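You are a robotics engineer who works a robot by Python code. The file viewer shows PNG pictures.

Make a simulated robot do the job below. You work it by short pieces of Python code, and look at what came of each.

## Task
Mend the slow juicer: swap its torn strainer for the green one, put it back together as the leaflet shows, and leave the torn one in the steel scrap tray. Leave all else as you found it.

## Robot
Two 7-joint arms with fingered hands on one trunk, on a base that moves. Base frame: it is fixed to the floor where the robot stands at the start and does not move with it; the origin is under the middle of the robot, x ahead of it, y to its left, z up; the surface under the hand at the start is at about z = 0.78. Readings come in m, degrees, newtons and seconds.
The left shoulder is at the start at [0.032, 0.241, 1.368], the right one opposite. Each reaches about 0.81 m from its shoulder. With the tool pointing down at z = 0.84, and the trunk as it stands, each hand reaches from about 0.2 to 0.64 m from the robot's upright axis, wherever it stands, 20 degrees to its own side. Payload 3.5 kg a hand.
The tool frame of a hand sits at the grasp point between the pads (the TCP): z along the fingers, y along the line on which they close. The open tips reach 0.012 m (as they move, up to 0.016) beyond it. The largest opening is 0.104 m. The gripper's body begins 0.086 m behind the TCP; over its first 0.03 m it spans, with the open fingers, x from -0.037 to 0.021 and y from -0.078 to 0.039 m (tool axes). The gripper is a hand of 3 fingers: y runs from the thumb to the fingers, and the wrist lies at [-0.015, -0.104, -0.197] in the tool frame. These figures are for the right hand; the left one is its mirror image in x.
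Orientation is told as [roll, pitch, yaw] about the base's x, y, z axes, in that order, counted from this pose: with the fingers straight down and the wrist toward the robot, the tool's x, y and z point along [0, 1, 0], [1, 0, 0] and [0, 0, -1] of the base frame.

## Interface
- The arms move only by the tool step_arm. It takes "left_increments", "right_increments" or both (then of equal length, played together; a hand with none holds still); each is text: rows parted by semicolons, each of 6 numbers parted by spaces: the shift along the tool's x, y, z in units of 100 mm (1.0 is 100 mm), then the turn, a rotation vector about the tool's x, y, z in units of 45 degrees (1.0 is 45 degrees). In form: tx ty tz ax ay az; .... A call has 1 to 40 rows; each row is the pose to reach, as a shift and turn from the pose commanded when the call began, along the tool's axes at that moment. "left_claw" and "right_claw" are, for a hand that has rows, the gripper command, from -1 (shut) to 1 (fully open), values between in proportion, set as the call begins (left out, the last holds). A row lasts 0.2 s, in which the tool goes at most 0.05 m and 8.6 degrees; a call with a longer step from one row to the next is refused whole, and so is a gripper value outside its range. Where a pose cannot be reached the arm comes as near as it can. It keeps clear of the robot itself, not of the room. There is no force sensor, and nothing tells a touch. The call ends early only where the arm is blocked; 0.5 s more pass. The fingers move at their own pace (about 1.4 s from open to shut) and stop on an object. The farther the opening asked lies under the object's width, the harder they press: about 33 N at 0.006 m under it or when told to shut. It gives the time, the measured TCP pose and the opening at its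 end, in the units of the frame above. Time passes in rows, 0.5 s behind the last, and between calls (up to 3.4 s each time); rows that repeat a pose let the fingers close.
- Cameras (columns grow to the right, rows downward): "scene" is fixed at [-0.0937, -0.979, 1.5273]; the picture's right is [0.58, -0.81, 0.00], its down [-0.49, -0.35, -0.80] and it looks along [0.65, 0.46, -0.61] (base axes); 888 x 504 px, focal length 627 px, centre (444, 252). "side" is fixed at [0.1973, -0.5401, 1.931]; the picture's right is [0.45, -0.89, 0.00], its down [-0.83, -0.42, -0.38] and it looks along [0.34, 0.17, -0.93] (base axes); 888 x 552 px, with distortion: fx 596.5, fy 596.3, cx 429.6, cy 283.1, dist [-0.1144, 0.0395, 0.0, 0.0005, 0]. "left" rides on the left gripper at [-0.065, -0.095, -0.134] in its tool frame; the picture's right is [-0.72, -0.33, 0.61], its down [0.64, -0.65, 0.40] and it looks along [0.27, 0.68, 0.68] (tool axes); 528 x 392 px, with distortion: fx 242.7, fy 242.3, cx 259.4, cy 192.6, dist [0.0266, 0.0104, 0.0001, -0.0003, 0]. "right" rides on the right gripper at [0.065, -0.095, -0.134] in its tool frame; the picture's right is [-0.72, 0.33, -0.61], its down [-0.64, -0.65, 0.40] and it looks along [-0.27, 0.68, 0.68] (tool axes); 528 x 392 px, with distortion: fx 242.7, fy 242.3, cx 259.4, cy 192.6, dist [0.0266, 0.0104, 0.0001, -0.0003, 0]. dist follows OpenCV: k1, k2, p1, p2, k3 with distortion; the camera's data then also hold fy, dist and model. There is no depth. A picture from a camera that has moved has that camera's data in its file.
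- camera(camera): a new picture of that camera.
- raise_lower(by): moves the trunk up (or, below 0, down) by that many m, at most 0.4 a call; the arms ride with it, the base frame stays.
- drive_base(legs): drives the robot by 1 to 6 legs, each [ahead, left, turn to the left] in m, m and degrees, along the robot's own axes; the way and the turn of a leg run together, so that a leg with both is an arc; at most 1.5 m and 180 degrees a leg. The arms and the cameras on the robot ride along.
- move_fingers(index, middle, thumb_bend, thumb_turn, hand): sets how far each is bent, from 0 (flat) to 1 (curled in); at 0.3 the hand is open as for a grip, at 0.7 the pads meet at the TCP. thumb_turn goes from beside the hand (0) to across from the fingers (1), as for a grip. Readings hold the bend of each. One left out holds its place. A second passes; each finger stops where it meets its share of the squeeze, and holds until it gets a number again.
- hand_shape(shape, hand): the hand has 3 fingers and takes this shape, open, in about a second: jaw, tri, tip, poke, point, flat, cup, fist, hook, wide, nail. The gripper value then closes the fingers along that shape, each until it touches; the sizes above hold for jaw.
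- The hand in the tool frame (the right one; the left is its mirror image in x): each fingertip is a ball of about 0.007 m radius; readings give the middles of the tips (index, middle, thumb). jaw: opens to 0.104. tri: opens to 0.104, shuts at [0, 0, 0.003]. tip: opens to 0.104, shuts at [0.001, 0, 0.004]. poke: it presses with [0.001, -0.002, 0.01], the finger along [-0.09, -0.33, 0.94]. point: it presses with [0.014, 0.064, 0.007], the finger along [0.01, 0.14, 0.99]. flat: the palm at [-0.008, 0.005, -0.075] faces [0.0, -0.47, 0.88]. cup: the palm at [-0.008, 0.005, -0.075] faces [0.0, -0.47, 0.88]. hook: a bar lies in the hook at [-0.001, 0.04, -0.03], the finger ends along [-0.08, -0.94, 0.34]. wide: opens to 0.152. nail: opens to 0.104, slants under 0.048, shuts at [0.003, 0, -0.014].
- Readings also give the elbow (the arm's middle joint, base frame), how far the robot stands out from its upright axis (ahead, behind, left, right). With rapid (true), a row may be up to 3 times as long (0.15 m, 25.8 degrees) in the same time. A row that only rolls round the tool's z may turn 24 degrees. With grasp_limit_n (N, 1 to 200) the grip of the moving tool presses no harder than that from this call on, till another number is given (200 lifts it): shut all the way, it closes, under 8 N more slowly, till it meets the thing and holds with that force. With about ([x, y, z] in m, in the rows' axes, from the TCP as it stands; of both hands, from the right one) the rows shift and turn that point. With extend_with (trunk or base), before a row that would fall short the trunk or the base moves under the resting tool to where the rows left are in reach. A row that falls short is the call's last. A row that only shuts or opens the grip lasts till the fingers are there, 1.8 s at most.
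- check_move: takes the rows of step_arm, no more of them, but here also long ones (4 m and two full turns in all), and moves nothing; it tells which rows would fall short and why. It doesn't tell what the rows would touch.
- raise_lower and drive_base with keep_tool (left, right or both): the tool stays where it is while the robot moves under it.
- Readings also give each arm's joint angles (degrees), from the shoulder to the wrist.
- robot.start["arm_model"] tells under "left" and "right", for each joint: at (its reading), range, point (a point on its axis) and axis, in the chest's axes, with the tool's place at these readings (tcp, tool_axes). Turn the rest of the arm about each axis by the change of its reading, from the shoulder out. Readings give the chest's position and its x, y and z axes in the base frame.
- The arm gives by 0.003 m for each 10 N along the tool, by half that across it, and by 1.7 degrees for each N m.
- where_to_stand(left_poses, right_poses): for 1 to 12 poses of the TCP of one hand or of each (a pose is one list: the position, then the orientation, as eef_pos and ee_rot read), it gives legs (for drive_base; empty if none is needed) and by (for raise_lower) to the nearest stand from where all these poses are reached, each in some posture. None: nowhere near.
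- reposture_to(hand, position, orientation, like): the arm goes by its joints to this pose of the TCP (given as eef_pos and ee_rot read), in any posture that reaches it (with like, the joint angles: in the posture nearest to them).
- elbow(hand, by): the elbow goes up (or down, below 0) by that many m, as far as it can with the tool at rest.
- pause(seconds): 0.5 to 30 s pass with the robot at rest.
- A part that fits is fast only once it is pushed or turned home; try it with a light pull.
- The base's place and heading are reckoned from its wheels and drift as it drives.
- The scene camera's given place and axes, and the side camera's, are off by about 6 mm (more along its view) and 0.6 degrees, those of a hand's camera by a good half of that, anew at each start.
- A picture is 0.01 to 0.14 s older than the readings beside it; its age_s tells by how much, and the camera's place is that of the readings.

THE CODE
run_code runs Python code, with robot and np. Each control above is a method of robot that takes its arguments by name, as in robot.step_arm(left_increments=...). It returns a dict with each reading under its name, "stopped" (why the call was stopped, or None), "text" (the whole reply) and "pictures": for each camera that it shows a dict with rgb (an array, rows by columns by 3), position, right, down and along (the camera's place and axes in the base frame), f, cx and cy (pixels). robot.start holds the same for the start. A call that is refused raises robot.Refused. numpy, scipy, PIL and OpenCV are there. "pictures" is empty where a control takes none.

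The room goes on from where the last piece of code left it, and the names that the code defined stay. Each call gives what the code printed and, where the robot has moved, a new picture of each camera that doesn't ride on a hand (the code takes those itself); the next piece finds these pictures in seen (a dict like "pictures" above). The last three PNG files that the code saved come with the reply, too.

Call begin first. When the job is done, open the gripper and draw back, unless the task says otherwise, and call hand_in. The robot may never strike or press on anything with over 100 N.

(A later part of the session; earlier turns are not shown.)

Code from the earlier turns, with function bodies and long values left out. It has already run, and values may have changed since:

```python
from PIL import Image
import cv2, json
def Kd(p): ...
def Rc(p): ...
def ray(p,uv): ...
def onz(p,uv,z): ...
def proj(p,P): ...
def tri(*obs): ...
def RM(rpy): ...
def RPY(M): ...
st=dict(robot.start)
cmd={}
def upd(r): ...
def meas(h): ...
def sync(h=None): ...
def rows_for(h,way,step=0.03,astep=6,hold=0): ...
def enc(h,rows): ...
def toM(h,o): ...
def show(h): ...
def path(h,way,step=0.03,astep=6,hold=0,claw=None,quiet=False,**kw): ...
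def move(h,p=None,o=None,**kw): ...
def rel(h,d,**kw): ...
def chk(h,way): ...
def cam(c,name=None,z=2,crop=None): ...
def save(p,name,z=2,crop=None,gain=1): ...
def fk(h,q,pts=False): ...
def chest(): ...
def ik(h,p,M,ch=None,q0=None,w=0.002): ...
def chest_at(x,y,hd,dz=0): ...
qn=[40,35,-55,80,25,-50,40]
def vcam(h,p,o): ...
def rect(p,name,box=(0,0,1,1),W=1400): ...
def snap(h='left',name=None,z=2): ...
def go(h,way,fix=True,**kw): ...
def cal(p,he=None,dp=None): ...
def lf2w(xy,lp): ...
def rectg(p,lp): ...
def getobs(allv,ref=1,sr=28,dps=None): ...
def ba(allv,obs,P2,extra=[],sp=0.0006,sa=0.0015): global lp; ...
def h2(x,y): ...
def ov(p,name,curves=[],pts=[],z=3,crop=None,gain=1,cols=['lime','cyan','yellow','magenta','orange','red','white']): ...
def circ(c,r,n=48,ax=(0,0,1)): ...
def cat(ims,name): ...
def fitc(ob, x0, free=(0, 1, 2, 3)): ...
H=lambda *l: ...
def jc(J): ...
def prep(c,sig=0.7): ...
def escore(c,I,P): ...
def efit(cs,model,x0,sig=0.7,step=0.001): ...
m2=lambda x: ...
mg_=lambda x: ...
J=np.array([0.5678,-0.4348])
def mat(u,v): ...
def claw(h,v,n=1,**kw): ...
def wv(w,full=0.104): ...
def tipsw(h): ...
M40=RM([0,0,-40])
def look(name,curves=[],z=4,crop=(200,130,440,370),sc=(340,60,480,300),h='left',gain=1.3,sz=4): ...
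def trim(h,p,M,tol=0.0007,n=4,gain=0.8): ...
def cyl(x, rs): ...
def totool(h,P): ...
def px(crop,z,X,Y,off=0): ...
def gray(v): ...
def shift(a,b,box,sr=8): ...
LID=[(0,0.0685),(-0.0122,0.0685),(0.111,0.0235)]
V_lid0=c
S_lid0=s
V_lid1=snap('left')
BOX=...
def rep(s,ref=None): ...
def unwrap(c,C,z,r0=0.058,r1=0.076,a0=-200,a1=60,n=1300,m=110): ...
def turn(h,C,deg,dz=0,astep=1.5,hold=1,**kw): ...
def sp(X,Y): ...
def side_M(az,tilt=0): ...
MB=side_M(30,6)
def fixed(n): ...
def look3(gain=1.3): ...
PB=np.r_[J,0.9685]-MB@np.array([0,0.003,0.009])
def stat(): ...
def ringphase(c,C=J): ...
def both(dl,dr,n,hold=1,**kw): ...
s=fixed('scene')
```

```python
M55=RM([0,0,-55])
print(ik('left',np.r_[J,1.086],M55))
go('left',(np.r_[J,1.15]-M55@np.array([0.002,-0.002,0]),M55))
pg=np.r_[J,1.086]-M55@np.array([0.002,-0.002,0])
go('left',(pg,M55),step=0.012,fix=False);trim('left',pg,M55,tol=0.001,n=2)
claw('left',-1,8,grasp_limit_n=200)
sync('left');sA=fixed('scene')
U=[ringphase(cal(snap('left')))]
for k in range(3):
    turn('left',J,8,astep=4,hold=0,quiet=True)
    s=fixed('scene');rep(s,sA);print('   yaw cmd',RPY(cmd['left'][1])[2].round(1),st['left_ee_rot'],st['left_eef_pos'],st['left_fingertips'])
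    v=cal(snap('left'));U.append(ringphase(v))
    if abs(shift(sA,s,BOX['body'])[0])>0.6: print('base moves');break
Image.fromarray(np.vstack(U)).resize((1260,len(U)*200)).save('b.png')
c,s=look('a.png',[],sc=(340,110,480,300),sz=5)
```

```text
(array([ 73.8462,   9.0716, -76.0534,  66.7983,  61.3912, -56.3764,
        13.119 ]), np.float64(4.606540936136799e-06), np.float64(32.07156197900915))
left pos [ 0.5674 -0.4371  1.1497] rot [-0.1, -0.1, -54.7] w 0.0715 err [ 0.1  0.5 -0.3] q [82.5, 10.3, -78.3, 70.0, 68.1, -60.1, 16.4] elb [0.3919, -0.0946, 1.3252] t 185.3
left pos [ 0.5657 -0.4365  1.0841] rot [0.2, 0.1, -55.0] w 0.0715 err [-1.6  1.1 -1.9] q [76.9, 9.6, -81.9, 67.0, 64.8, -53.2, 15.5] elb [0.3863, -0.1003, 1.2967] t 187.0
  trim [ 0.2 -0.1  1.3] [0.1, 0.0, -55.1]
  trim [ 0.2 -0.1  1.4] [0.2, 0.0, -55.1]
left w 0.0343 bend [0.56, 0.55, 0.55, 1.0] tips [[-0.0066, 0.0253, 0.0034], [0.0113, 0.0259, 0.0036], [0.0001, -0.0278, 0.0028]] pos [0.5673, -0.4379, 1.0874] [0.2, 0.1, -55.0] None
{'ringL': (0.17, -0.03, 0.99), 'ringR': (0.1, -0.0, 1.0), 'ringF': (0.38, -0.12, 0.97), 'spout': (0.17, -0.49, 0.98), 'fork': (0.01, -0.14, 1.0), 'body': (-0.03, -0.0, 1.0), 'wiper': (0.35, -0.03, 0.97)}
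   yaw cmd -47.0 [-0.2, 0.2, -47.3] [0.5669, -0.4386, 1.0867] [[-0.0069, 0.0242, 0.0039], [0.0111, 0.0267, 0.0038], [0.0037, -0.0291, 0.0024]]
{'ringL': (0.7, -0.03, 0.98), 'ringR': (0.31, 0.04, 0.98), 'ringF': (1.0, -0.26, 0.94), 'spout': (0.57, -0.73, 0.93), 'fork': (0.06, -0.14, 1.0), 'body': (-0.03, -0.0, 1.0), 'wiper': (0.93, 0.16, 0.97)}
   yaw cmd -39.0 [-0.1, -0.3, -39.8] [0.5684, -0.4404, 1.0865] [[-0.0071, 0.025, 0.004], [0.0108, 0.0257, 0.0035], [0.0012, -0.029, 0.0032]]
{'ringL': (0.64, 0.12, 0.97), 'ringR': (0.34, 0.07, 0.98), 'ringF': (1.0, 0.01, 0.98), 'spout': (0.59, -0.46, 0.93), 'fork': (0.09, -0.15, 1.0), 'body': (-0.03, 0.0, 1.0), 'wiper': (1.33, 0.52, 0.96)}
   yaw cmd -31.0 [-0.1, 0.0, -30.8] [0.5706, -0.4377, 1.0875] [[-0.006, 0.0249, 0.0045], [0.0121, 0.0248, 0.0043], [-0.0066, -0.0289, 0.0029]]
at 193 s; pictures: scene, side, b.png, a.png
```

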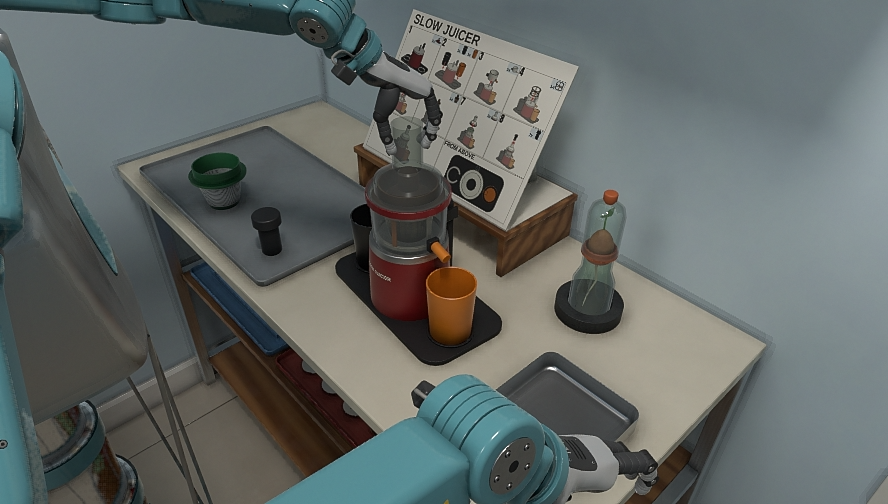

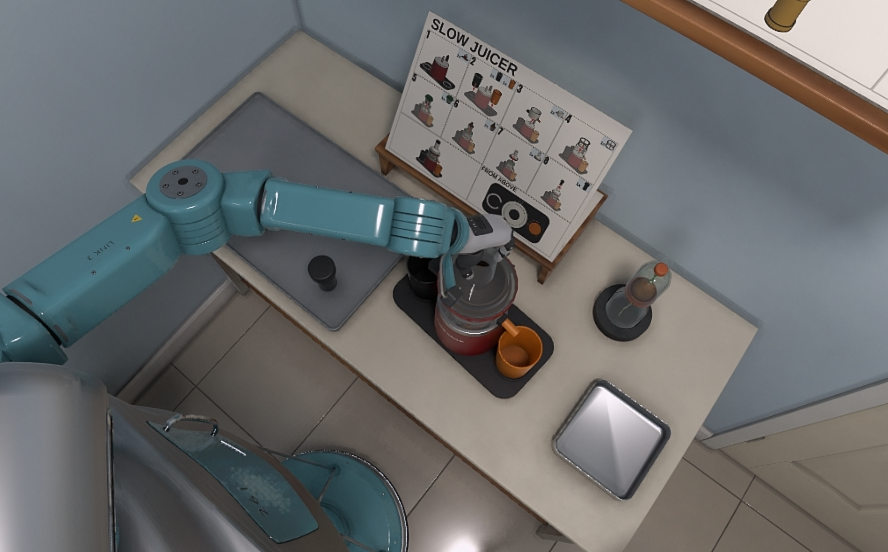

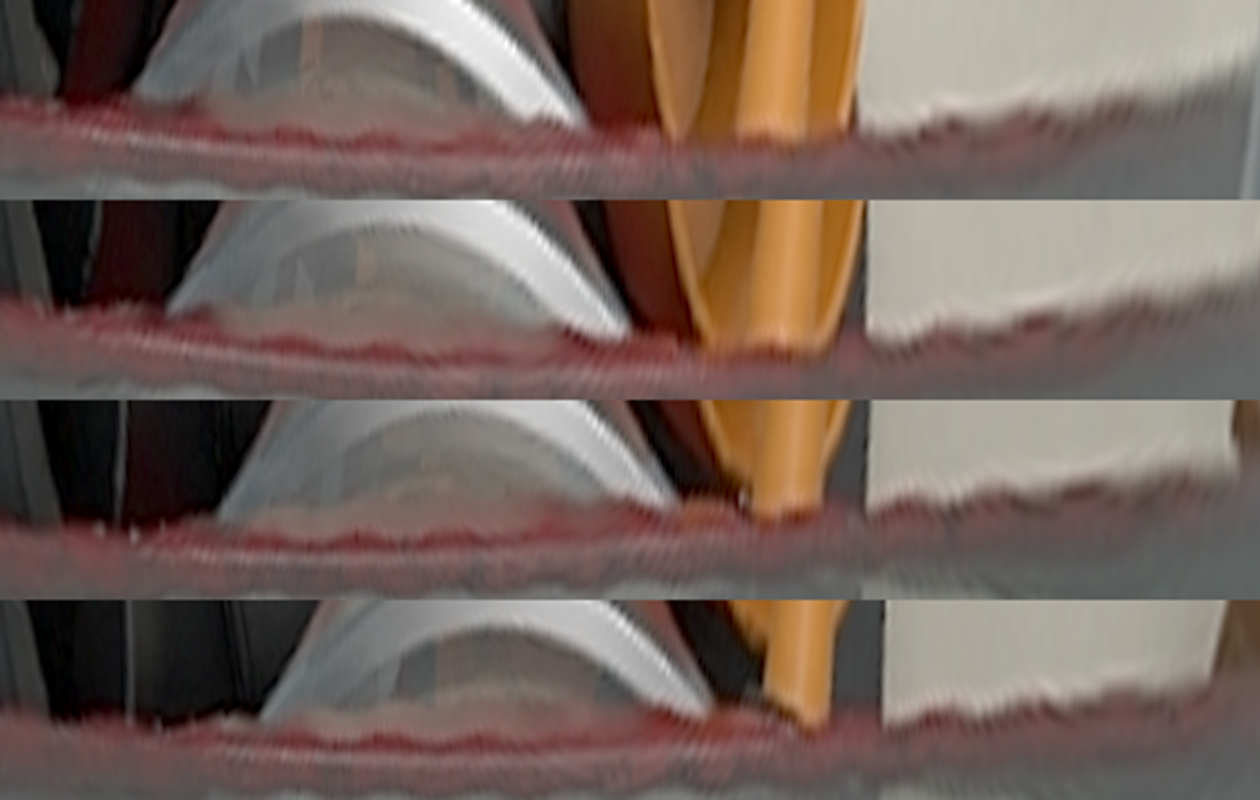

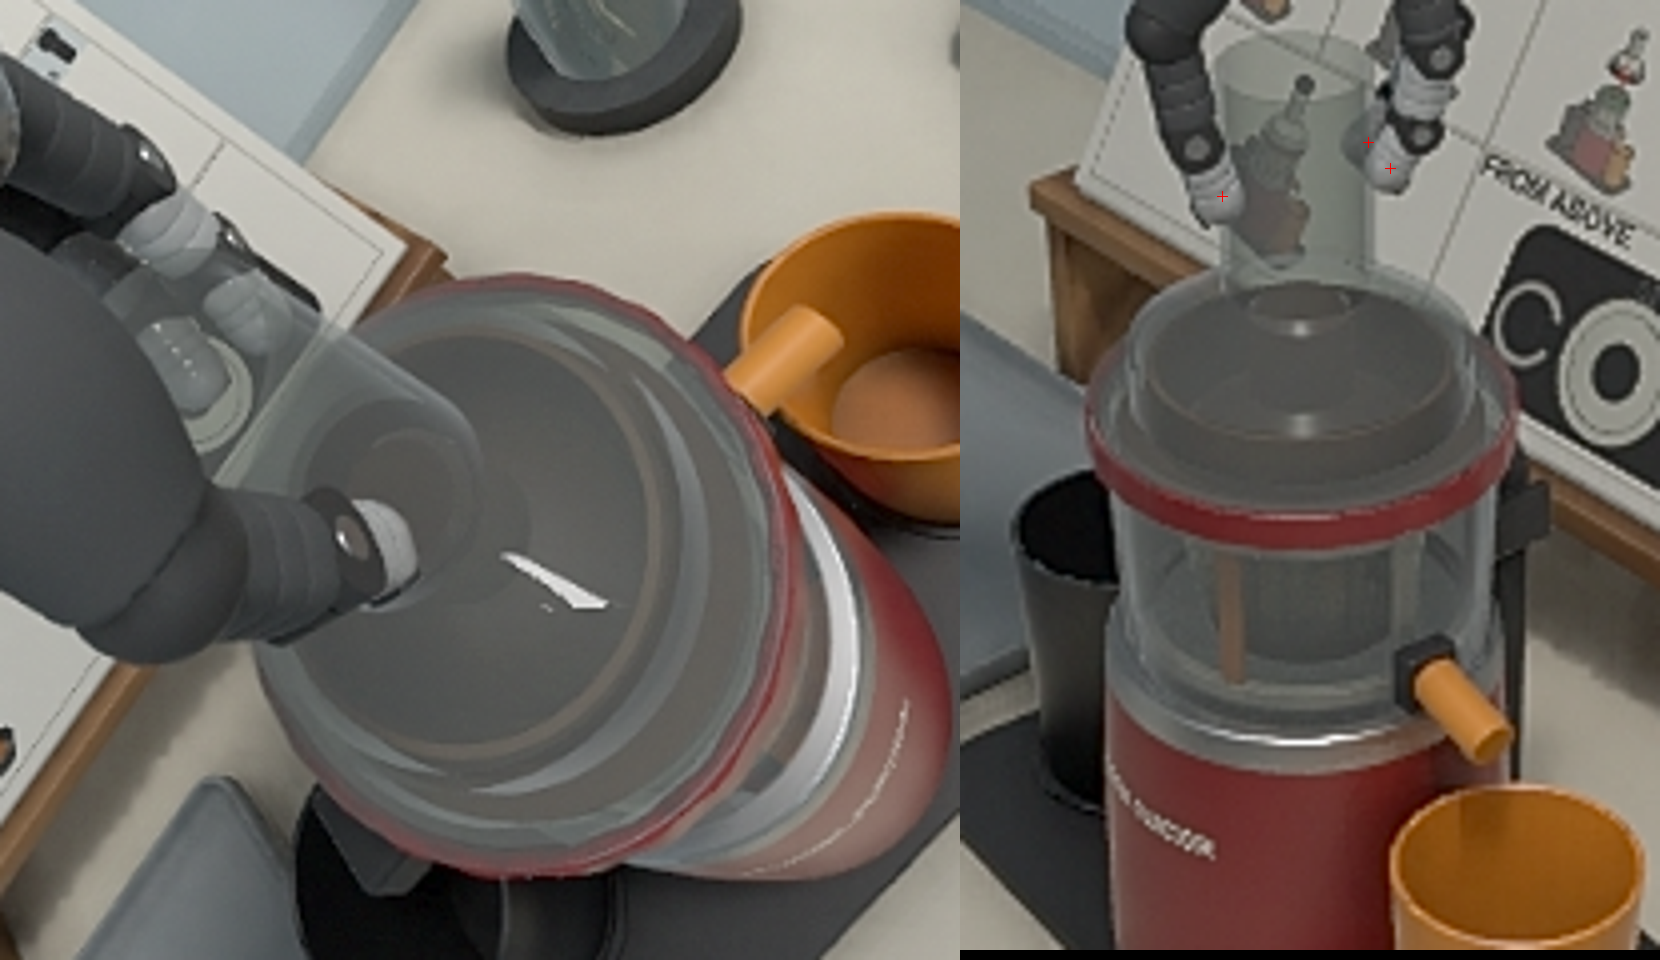

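```python
def facet(c,C=None,z=1.0054,a0=-92,a1=-58):
    # phase of the 15 degree facets of the lid ring, from its edge against the table
    C=J if C is None else C
    A=np.linspace(a0,a1,137);rr=np.linspace(0.063,0.076,105)
    AA,RR=np.meshgrid(np.radians(A),rr)
    P=np.stack([C[0]+RR*np.cos(AA),C[1]+RR*np.sin(AA),np.full_like(AA,z)],-1)
    uv=proj(c,P.reshape(-1,3)).reshape(AA.shape+(2,)).astype(np.float32)
    g=cv2.remap(c['rgb'][...,1].astype(np.float32),uv[...,0],uv[...,1],cv2.INTER_CUBIC)
    hi=np.median(g[-8:]);lo=np.median(g[:25]);t=np.clip((g-lo)/(hi-lo),0,1)
    edge=0.076-t[20:].sum(0)*(rr[1]-rr[0])
    X=np.c_[np.ones_like(A),A-A.mean(),(A-A.mean())**2,np.cos(np.radians(A*24)),np.sin(np.radians(A*24))]
    k=np.linalg.lstsq(X,edge,rcond=None)[0]
    return round(float(np.degrees(np.arctan2(k[4],k[3]))/24%15),1),round(float(np.hypot(k[3],k[4])*1000),2)
print('orig',facet(V_lid0),facet(cal(V_lid1)),'now',facet(c))
claw('left',wv(0.065),3)
c=cal(snap('left'));s=fixed('scene');print(facet(c));rep(s,sA);rep(s)
x,sc_=efit([c,s],lambda x:cyl([*x,0,0],LID),[*J,1.0054]);print(x,sc_)
x0_,sc_=efit([V_lid0,S_lid0],lambda x:cyl([*x,0,0],LID),[*J,1.0054]);print('orig',x0_,sc_)
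J1=x[:2]
pg=np.r_[J1,1.088]-M55@np.array([0.0015,-0.002,0])
go('left',(pg,M55),step=0.012,astep=5,fix=False);trim('left',pg,M55,tol=0.001,n=2)
claw('left',-1,8,grasp_limit_n=20)
c,s=look('a.png',cyl([*x,0,0],LID),sc=(340,110,480,300),sz=5);print(facet(c,J1))
```

```text
orig (0.0, 0.2) (14.6, 0.2) now (1.5, 0.21)
left w 0.0676 bend [0.44, 0.45, 0.44, 0.99] tips [[-0.0058, 0.0402, 0.0041], [0.0119, 0.0405, 0.0049], [-0.0012, -0.0411, 0.003]] pos [0.57, -0.4368, 1.0865] [-0.1, -0.1, -30.8] None
(2.0, 0.22)
{'ringL': (0.63, 0.12, 0.97), 'ringR': (0.4, 0.04, 0.98), 'ringF': (1.12, 0.01, 0.98), 'spout': (0.61, -0.45, 0.93), 'fork': (0.09, -0.15, 1.0), 'body': (-0.03, 0.0, 1.0), 'wiper': (1.39, 0.5, 0.96)}
{'ringL': (0.9, -0.17, 0.99), 'ringR': (0.42, -0.01, 0.97), 'ringF': (1.35, -0.88, 0.95), 'spout': (0.61, -1.03, 0.93), 'fork': (0.07, -0.2, 0.98), 'body': (-0.04, -0.02, 1.0), 'wiper': (1.51, -0.22, 0.96)}
[ 0.5687 -0.4359  1.0078] 1.4818663092576252
orig [ 0.5676 -0.4364  1.0067] 1.455421584632857
left pos [ 0.5669 -0.4391  1.0898] rot [0.1, 0.4, -55.4] w 0.0676 err [-1.7 -0.7  1.8] q [77.7, 8.9, -81.8, 65.9, 66.2, -53.8, 14.5] elb [0.3883, -0.1003, 1.297] t 196.7
  trim [ 0.2 -1.6 -0.5] [0.1, -0.3, -54.7]
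  trim [ 1.2  0.6 -0.1] [-0.1, 0.3, -55.1]
left w 0.0388 bend [0.55, 0.56, 0.55, 1.0] tips [[-0.0065, 0.0258, 0.0036], [0.0123, 0.0262, 0.0042], [0.0006, -0.0295, 0.0035]] pos [0.5699, -0.438, 1.0878] [-0.1, 0.4, -55.3] None
(2.2, 0.23)
at 200 s; pictures: scene, side, a.png
```

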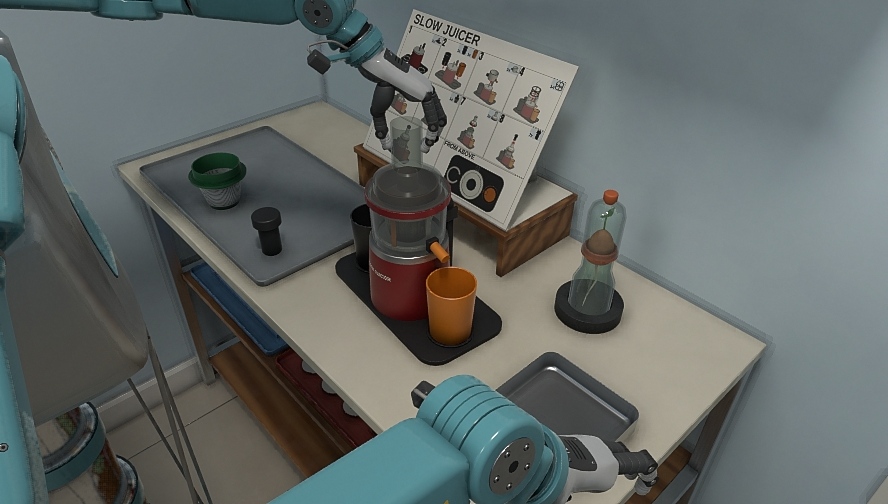

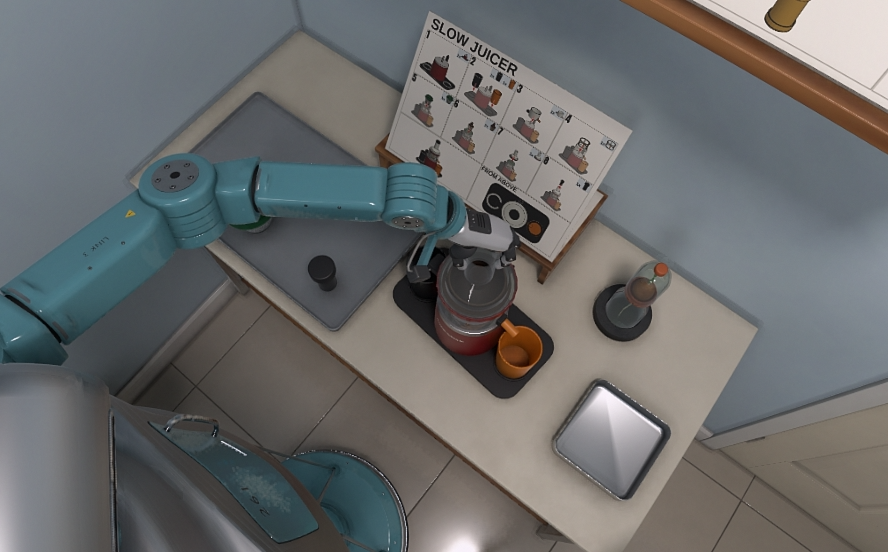

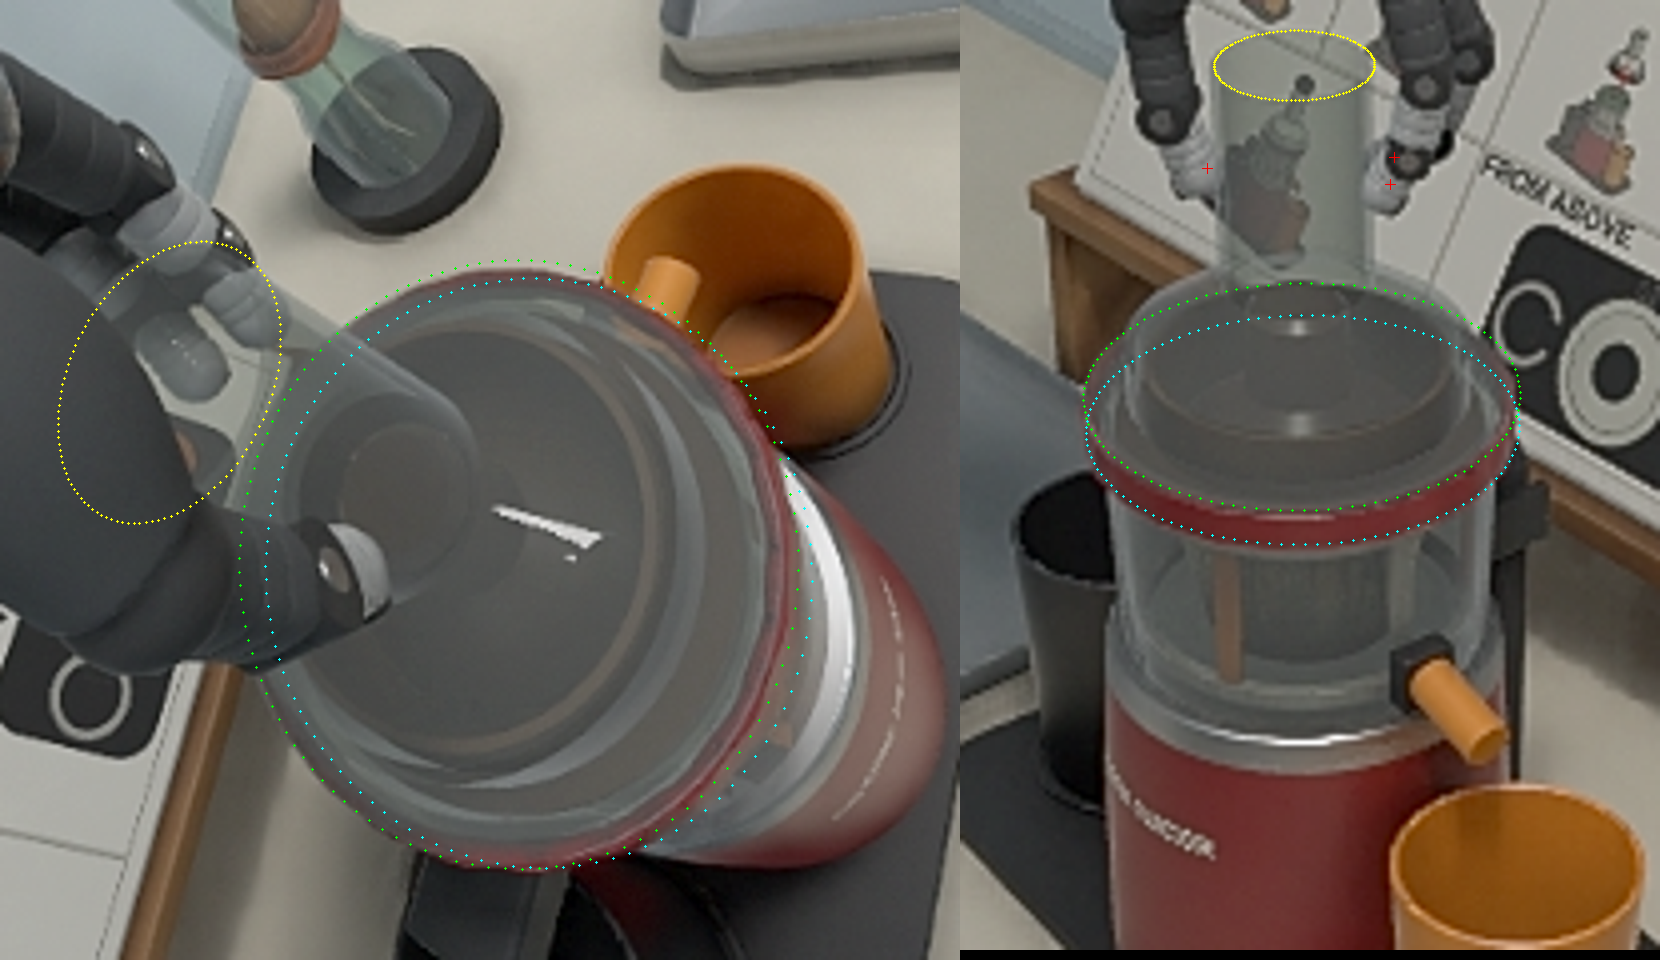

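```python
def pulltest(d=0.006,back=True):
    s0=fixed('scene');p0=meas('left')[0]
    rel('left',[0,0,d],step=0.002,hold=1,quiet=True)
    s=fixed('scene');a=shift(s0,s,(378,206,425,218),12);b=shift(s0,s,(430,245,452,266),12);w=shift(s0,s,(386,228,400,250),12)
    print('pull: hand',np.round((meas('left')[0]-p0)*1000,1),'ring',a,'spout',b,'wiper',w)
    if back: rel('left',[0,0,-d],step=0.002,hold=1,quiet=True)
    return s,a,b
sync('left');P_lid=meas('left')
s,a,b=pulltest(0.006,back=False)
c,s=look('a.png',[],sc=(340,110,480,300),sz=5)
```

```text
pull: hand [-1.2  1.2  4.2] ring [-0.1  -2.83  0.97] spout [ 0.29 -2.3   0.96] wiper [ 0.1  -1.82  0.97]
at 202 s; pictures: scene, side, a.png
```

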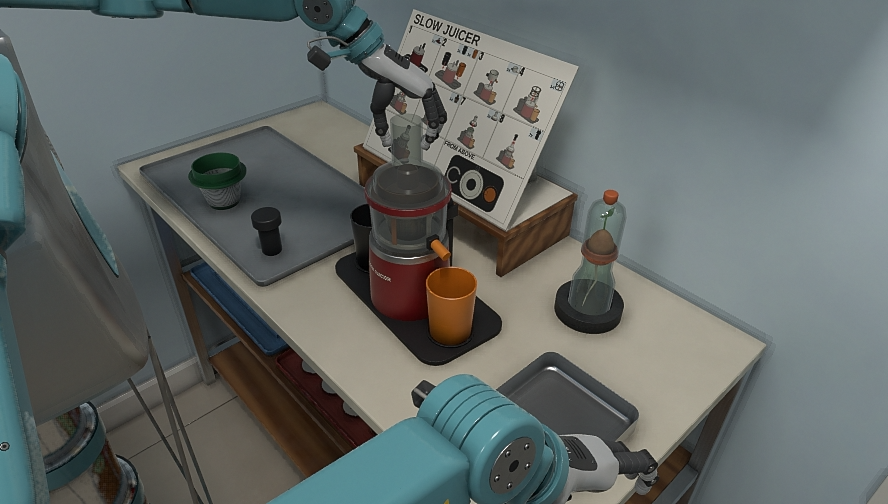

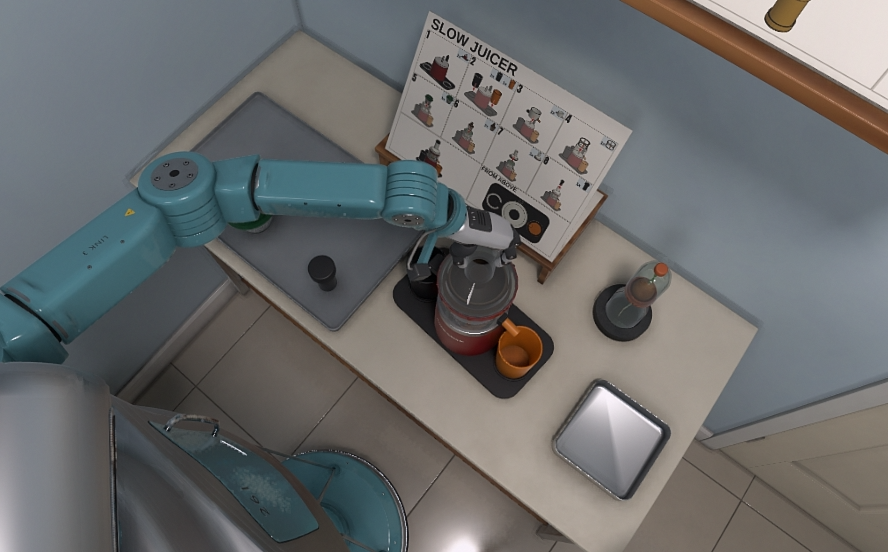

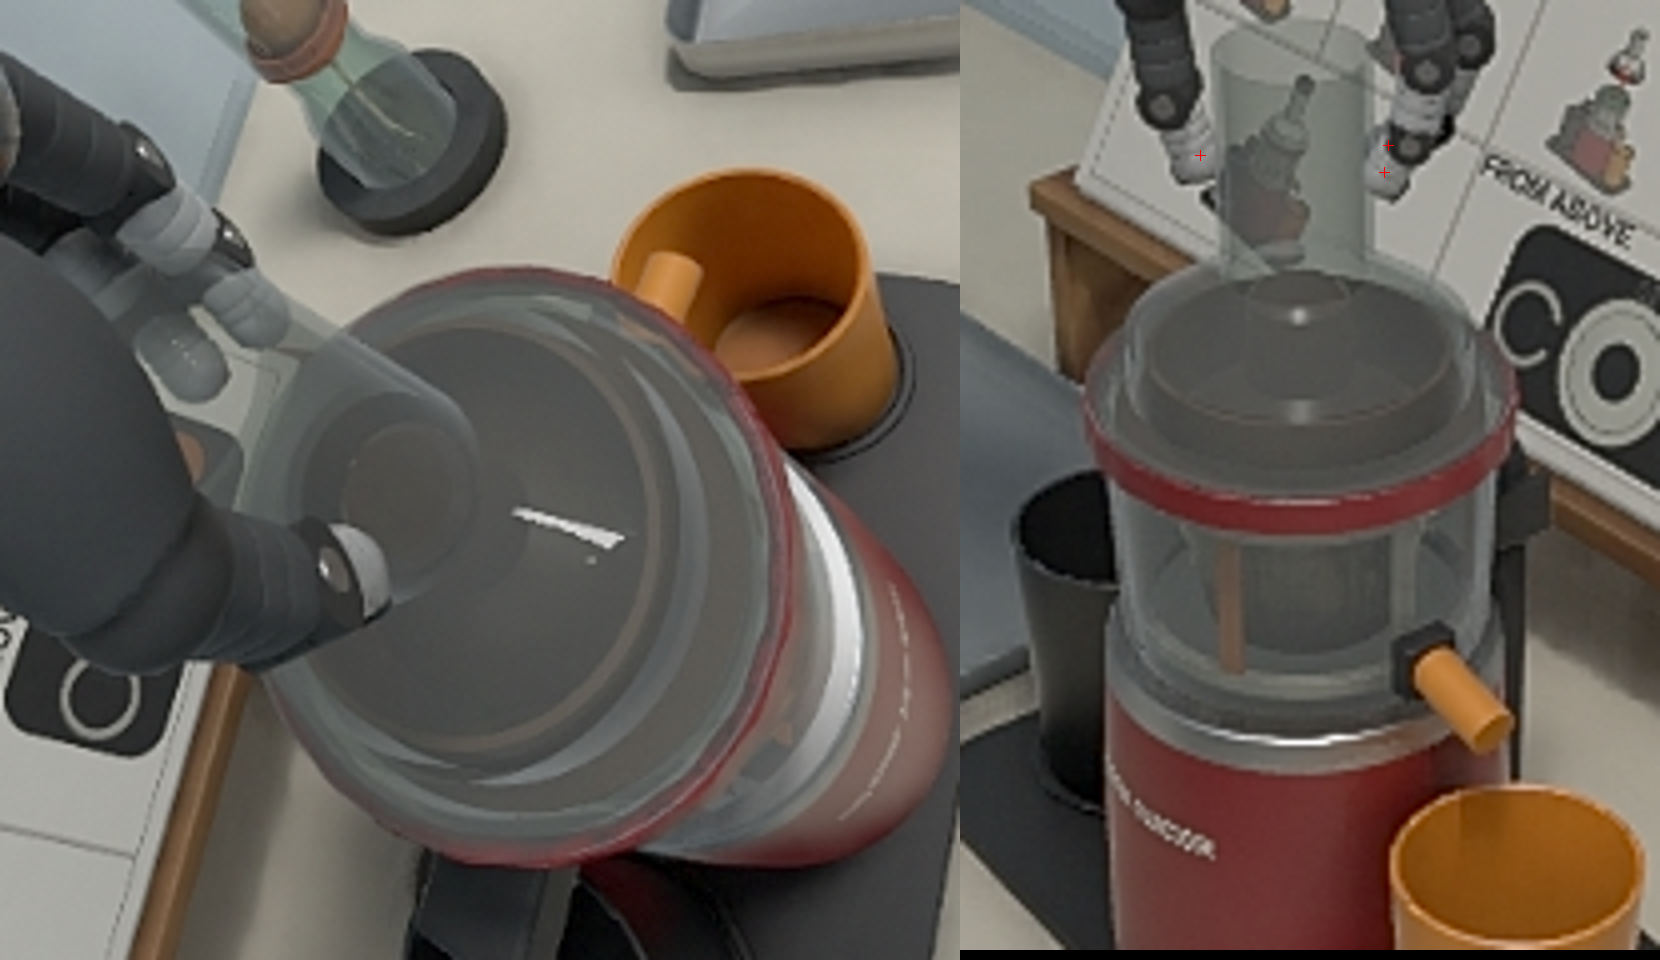

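```python
rel('left',[0,0,-0.006],step=0.002,hold=1,quiet=True)
sB=fixed('scene')
def tstep(d,C):
    turn('left',C,d,astep=2.5,hold=0,quiet=True)
    s=fixed('scene');c=cal(snap('left'))
    print('yaw cmd',RPY(cmd['left'][1])[2].round(1),st['left_ee_rot'],st['left_eef_pos'],'tipx',[t[0] for t in st['left_fingertips']],'facet',facet(c,C),'spout',shift(sB,s,BOX['spout']),'body',shift(sB,s,BOX['body'])[:2])
    return c,s
print(facet(cal(snap('left')),J1))
for k in range(3): c,s=tstep(5,J1)
c,s=look('a.png',[],sc=(340,110,480,300),sz=5)
```

```text
(2.5, 0.23)
yaw cmd -50.3 [-0.2, 0.1, -50.1] [0.5701, -0.4381, 1.0872] tipx [-0.0065, 0.0123, 0.0006] facet (7.3, 0.21) spout [-0.06 -0.11  1.  ] body [-0.03  0.01]
yaw cmd -45.3 [-0.3, 0.3, -45.1] [0.5702, -0.438, 1.0872] tipx [-0.0065, 0.0123, 0.0001] facet (11.0, 0.23) spout [-0.1  -0.11  1.  ] body [-0.03  0.01]
yaw cmd -40.3 [-0.2, 0.2, -40.2] [0.5682, -0.4376, 1.088] tipx [-0.0065, 0.0123, 0.0001] facet (2.7, 0.22) spout [-0.17 -0.21  1.  ] body [-0.03  0.  ]
at 205 s; pictures: scene, side, a.png
```

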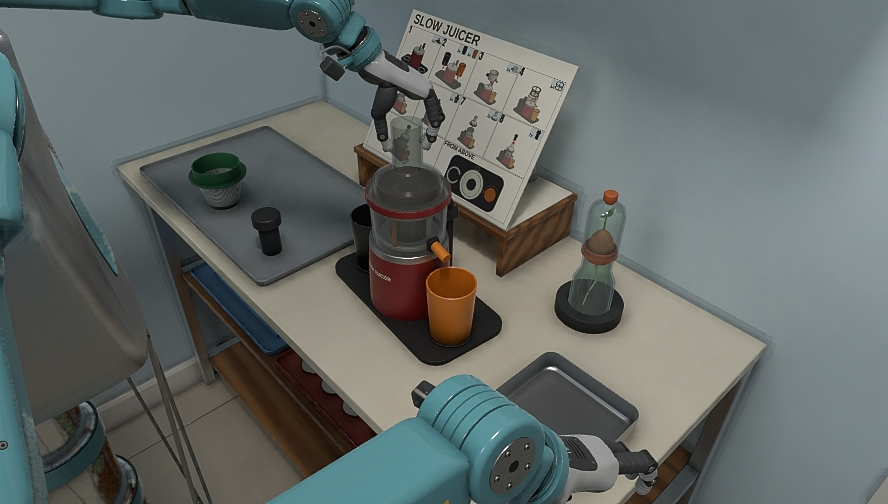

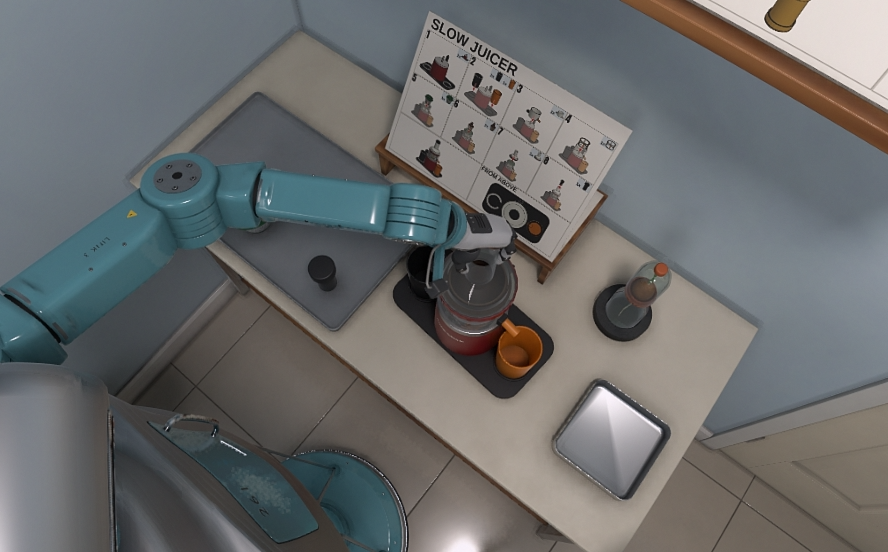

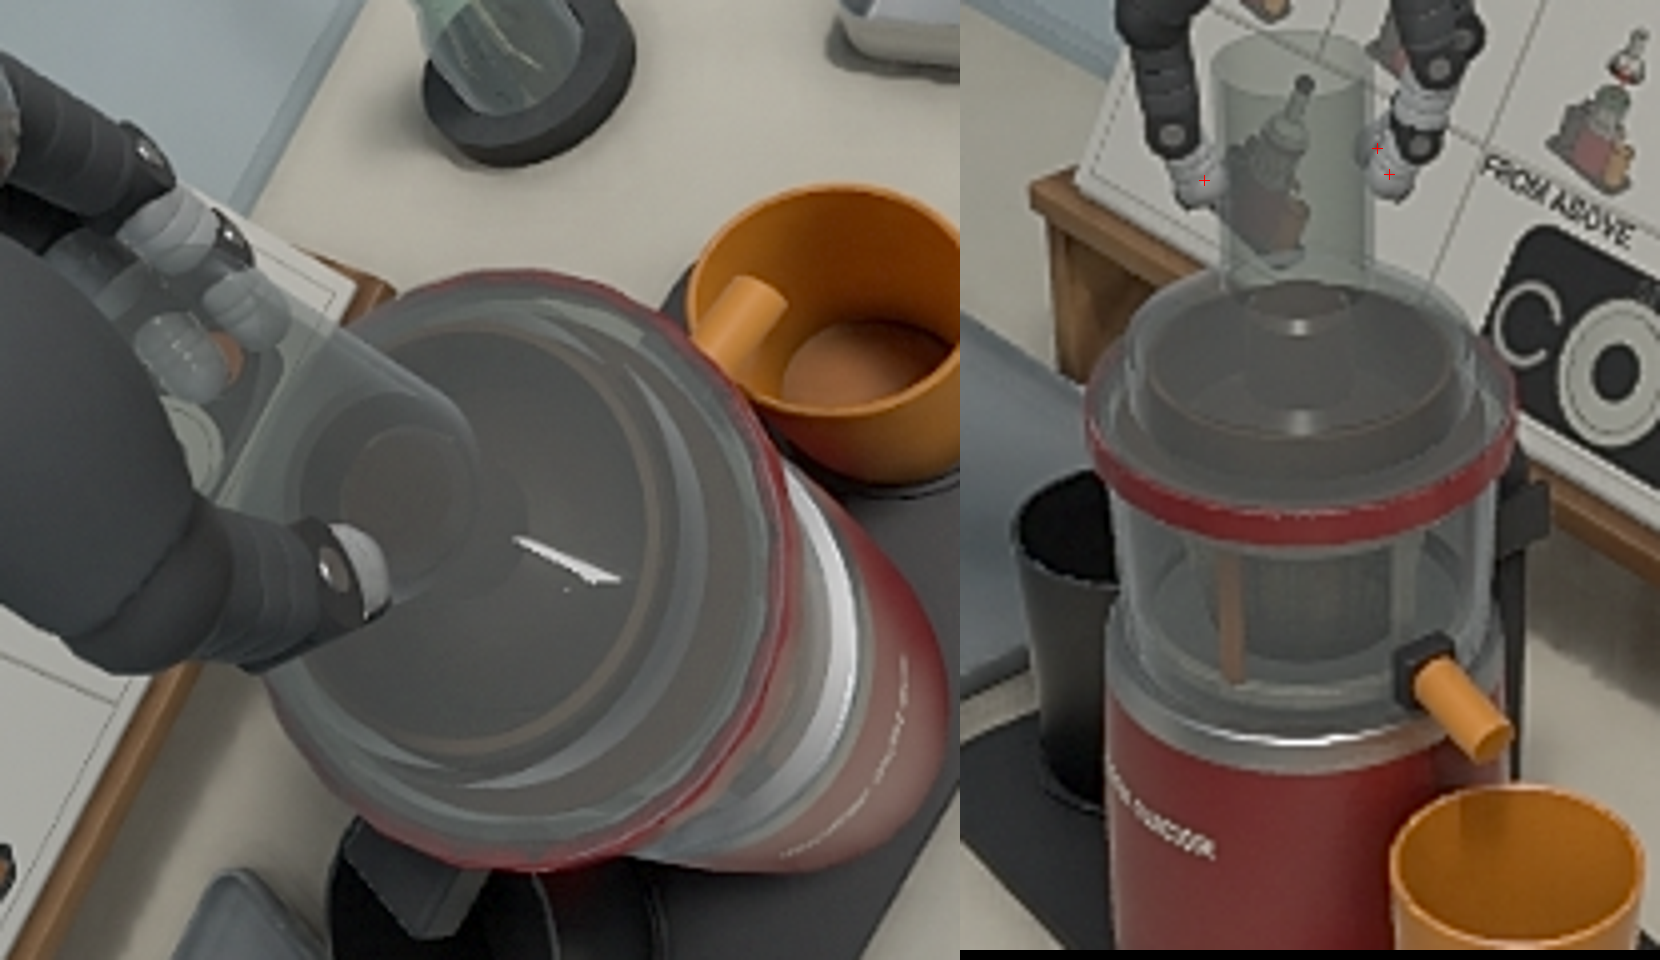

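```python
tot=32.5
for k in range(3):
    s,a,b=pulltest(0.005,back=False)
    if a[1]<-1.5 and b[1]>-0.7: print('FREE at',tot);break
    rel('left',[0,0,-0.005],step=0.002,hold=1,quiet=True)
    if k<2:
        for i in range(2): c,s=tstep(5,J1);tot+=5
c,s=look('a.png',[],sc=(340,110,480,300),sz=5);print(tot)
```

```text
pull: hand [2.7 2.1 0.2] ring [-0.69 -0.84  0.93] spout [-0.12 -0.53  0.99] wiper [ 0.24 -0.23  0.98]
yaw cmd -35.3 [-0.3, 0.2, -35.2] [0.5702, -0.4384, 1.087] tipx [-0.0065, 0.0102, 0.0001] facet (6.0, 0.19) spout [ 0.02 -0.18  1.  ] body [-0.03  0.01]
yaw cmd -30.3 [-0.3, 0.0, -30.3] [0.5699, -0.4382, 1.0871] tipx [-0.0063, 0.0102, 0.0001] facet (11.2, 0.22) spout [-0.03 -0.18  1.  ] body [-0.03  0.01]
pull: hand [0.9 2.2 1. ] ring [-0.15 -0.98  0.98] spout [-0.11 -0.45  0.99] wiper [ 0.   -0.35  0.96]
yaw cmd -25.3 [-0.3, 0.2, -25.1] [0.5709, -0.4356, 1.0879] tipx [-0.0063, 0.0102, -0.0017] facet (2.0, 0.43) spout [ 0.04 -0.23  0.99] body [-0.03  0.01]
yaw cmd -20.3 [-0.2, 0.2, -20.1] [0.5708, -0.4359, 1.0879] tipx [-0.0063, 0.0102, -0.0008] facet (10.5, 0.38) spout [ 0.03 -0.11  1.  ] body [-0.03  0.  ]
pull: hand [-0.5 -0.4  2. ] ring [-0.98 -0.79  0.95] spout [-0.05 -0.4   0.99] wiper [ 0.12 -0.29  0.98]
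52.5
at 213 s; pictures: scene, side, a.png
```

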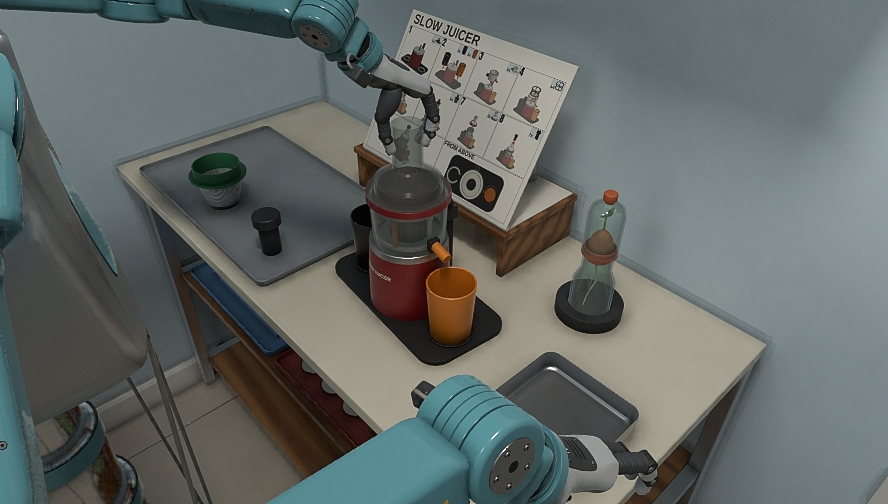

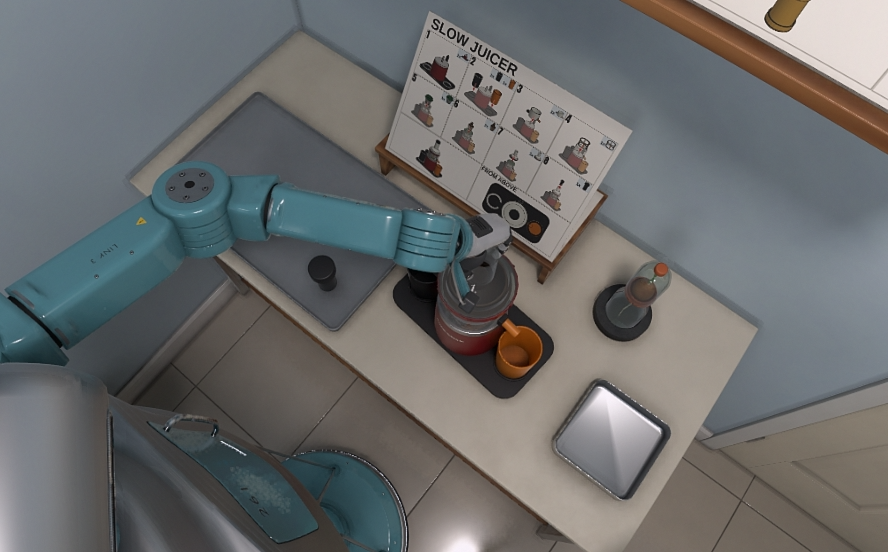

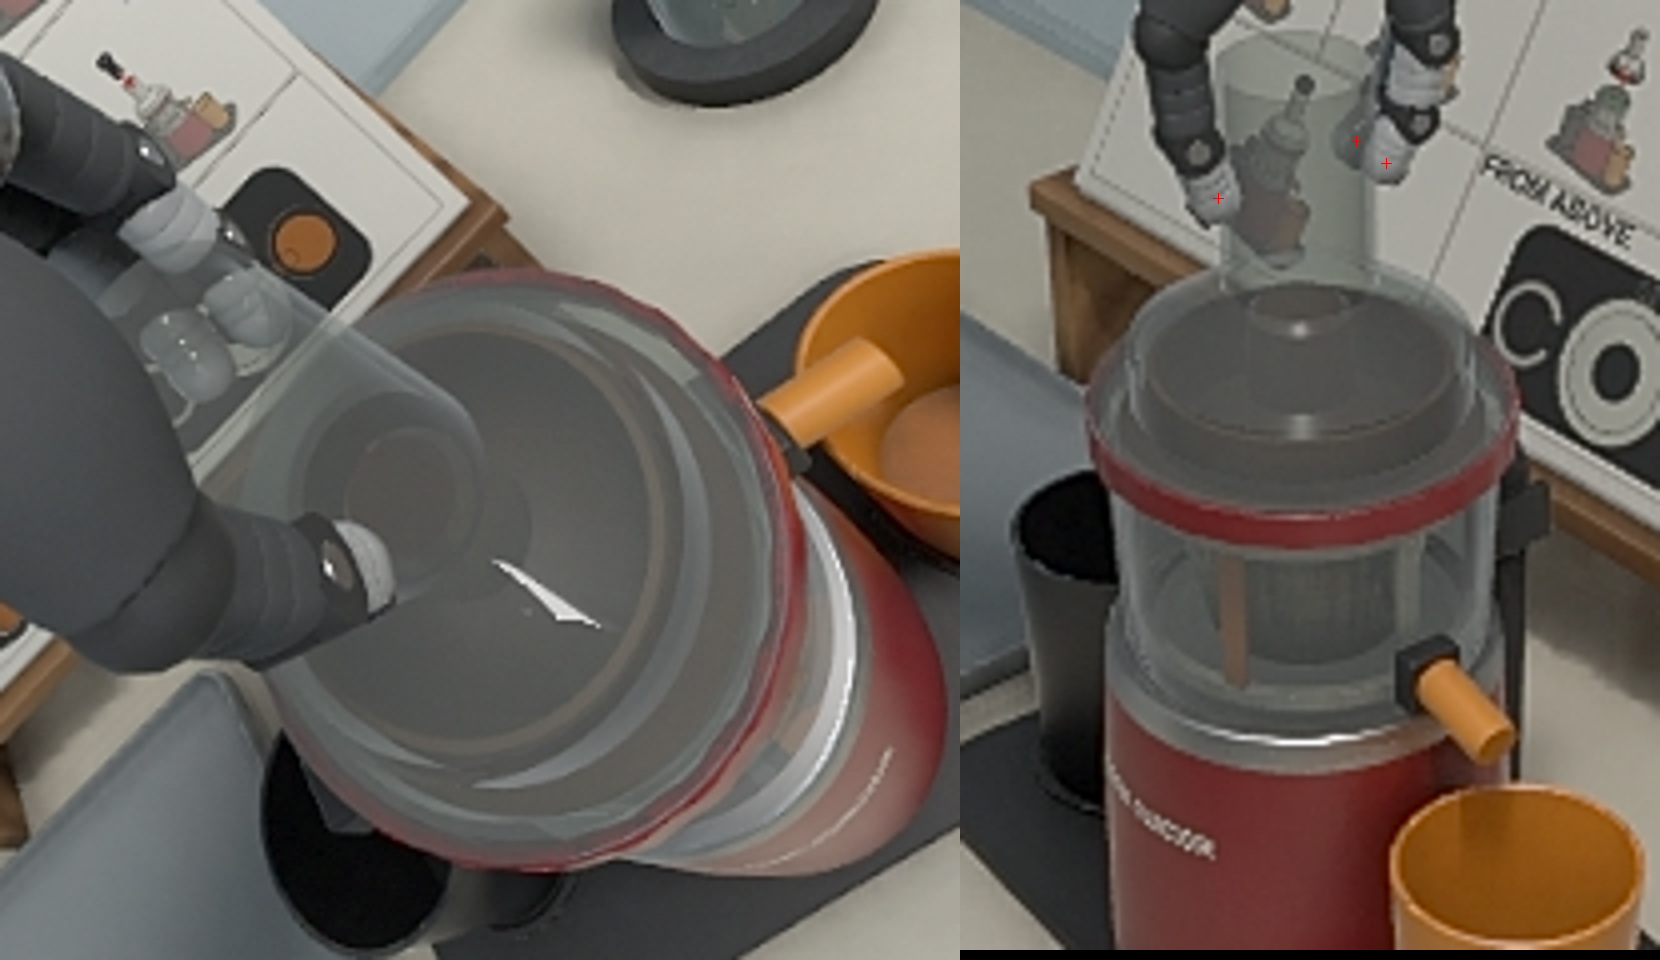

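```python
def regrip(yaw,z=1.088,F=20,op=0.065):
    global J1
    claw('left',wv(op),3)
    c=cal(snap('left'));s=fixed('scene')
    x,sc_=efit([c,s],lambda x:cyl([*x,0,0],LID),[*J,1.0064]);print('lid',x,sc_)
    J1=x[:2]+[0.0002,0.0008];M=RM([0,0,yaw])
    pg=np.r_[J1,z]-M@np.array([0.0015,-0.002,0])
    go('left',(pg,M),step=0.012,astep=6,fix=False,quiet=True);trim('left',pg,M,tol=0.001,n=2)
    claw('left',-1,8,grasp_limit_n=F);sync('left')
    print('facet',facet(cal(snap('left')),J1))
regrip(-55)
s,a,b=pulltest(0.009,back=False)
c,s=look('a.png',[],sc=(340,110,480,300),sz=5)
```

```text
left w 0.067 bend [0.45, 0.45, 0.44, 0.99] tips [[-0.0057, 0.0407, 0.0042], [0.0114, 0.0394, 0.0041], [0.0006, -0.0398, 0.0027]] pos [0.5712, -0.4369, 1.0871] [-0.3, 0.2, -19.9] None
lid [ 0.569  -0.4353  1.0071] 1.4561364569712354
  trim [-0.4  1.1 -1.2] [0.0, 0.1, -54.9]
  trim [-0.1  0.6  1.3] [0.0, 0.1, -54.9]
left w 0.0389 bend [0.54, 0.56, 0.55, 1.0] tips [[-0.0054, 0.0268, 0.0033], [0.0113, 0.0261, 0.0045], [0.0001, -0.0292, 0.0028]] pos [0.5684, -0.4383, 1.0882] [0.0, 0.2, -55.0] None
facet (7.3, 0.18)
pull: hand [1.7 0.3 8.8] ring [-0.18 -4.96  0.98] spout [-0.08 -3.79  0.94] wiper [ 0.02 -4.36  0.96]
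at 222 s; pictures: scene, side, a.png
```

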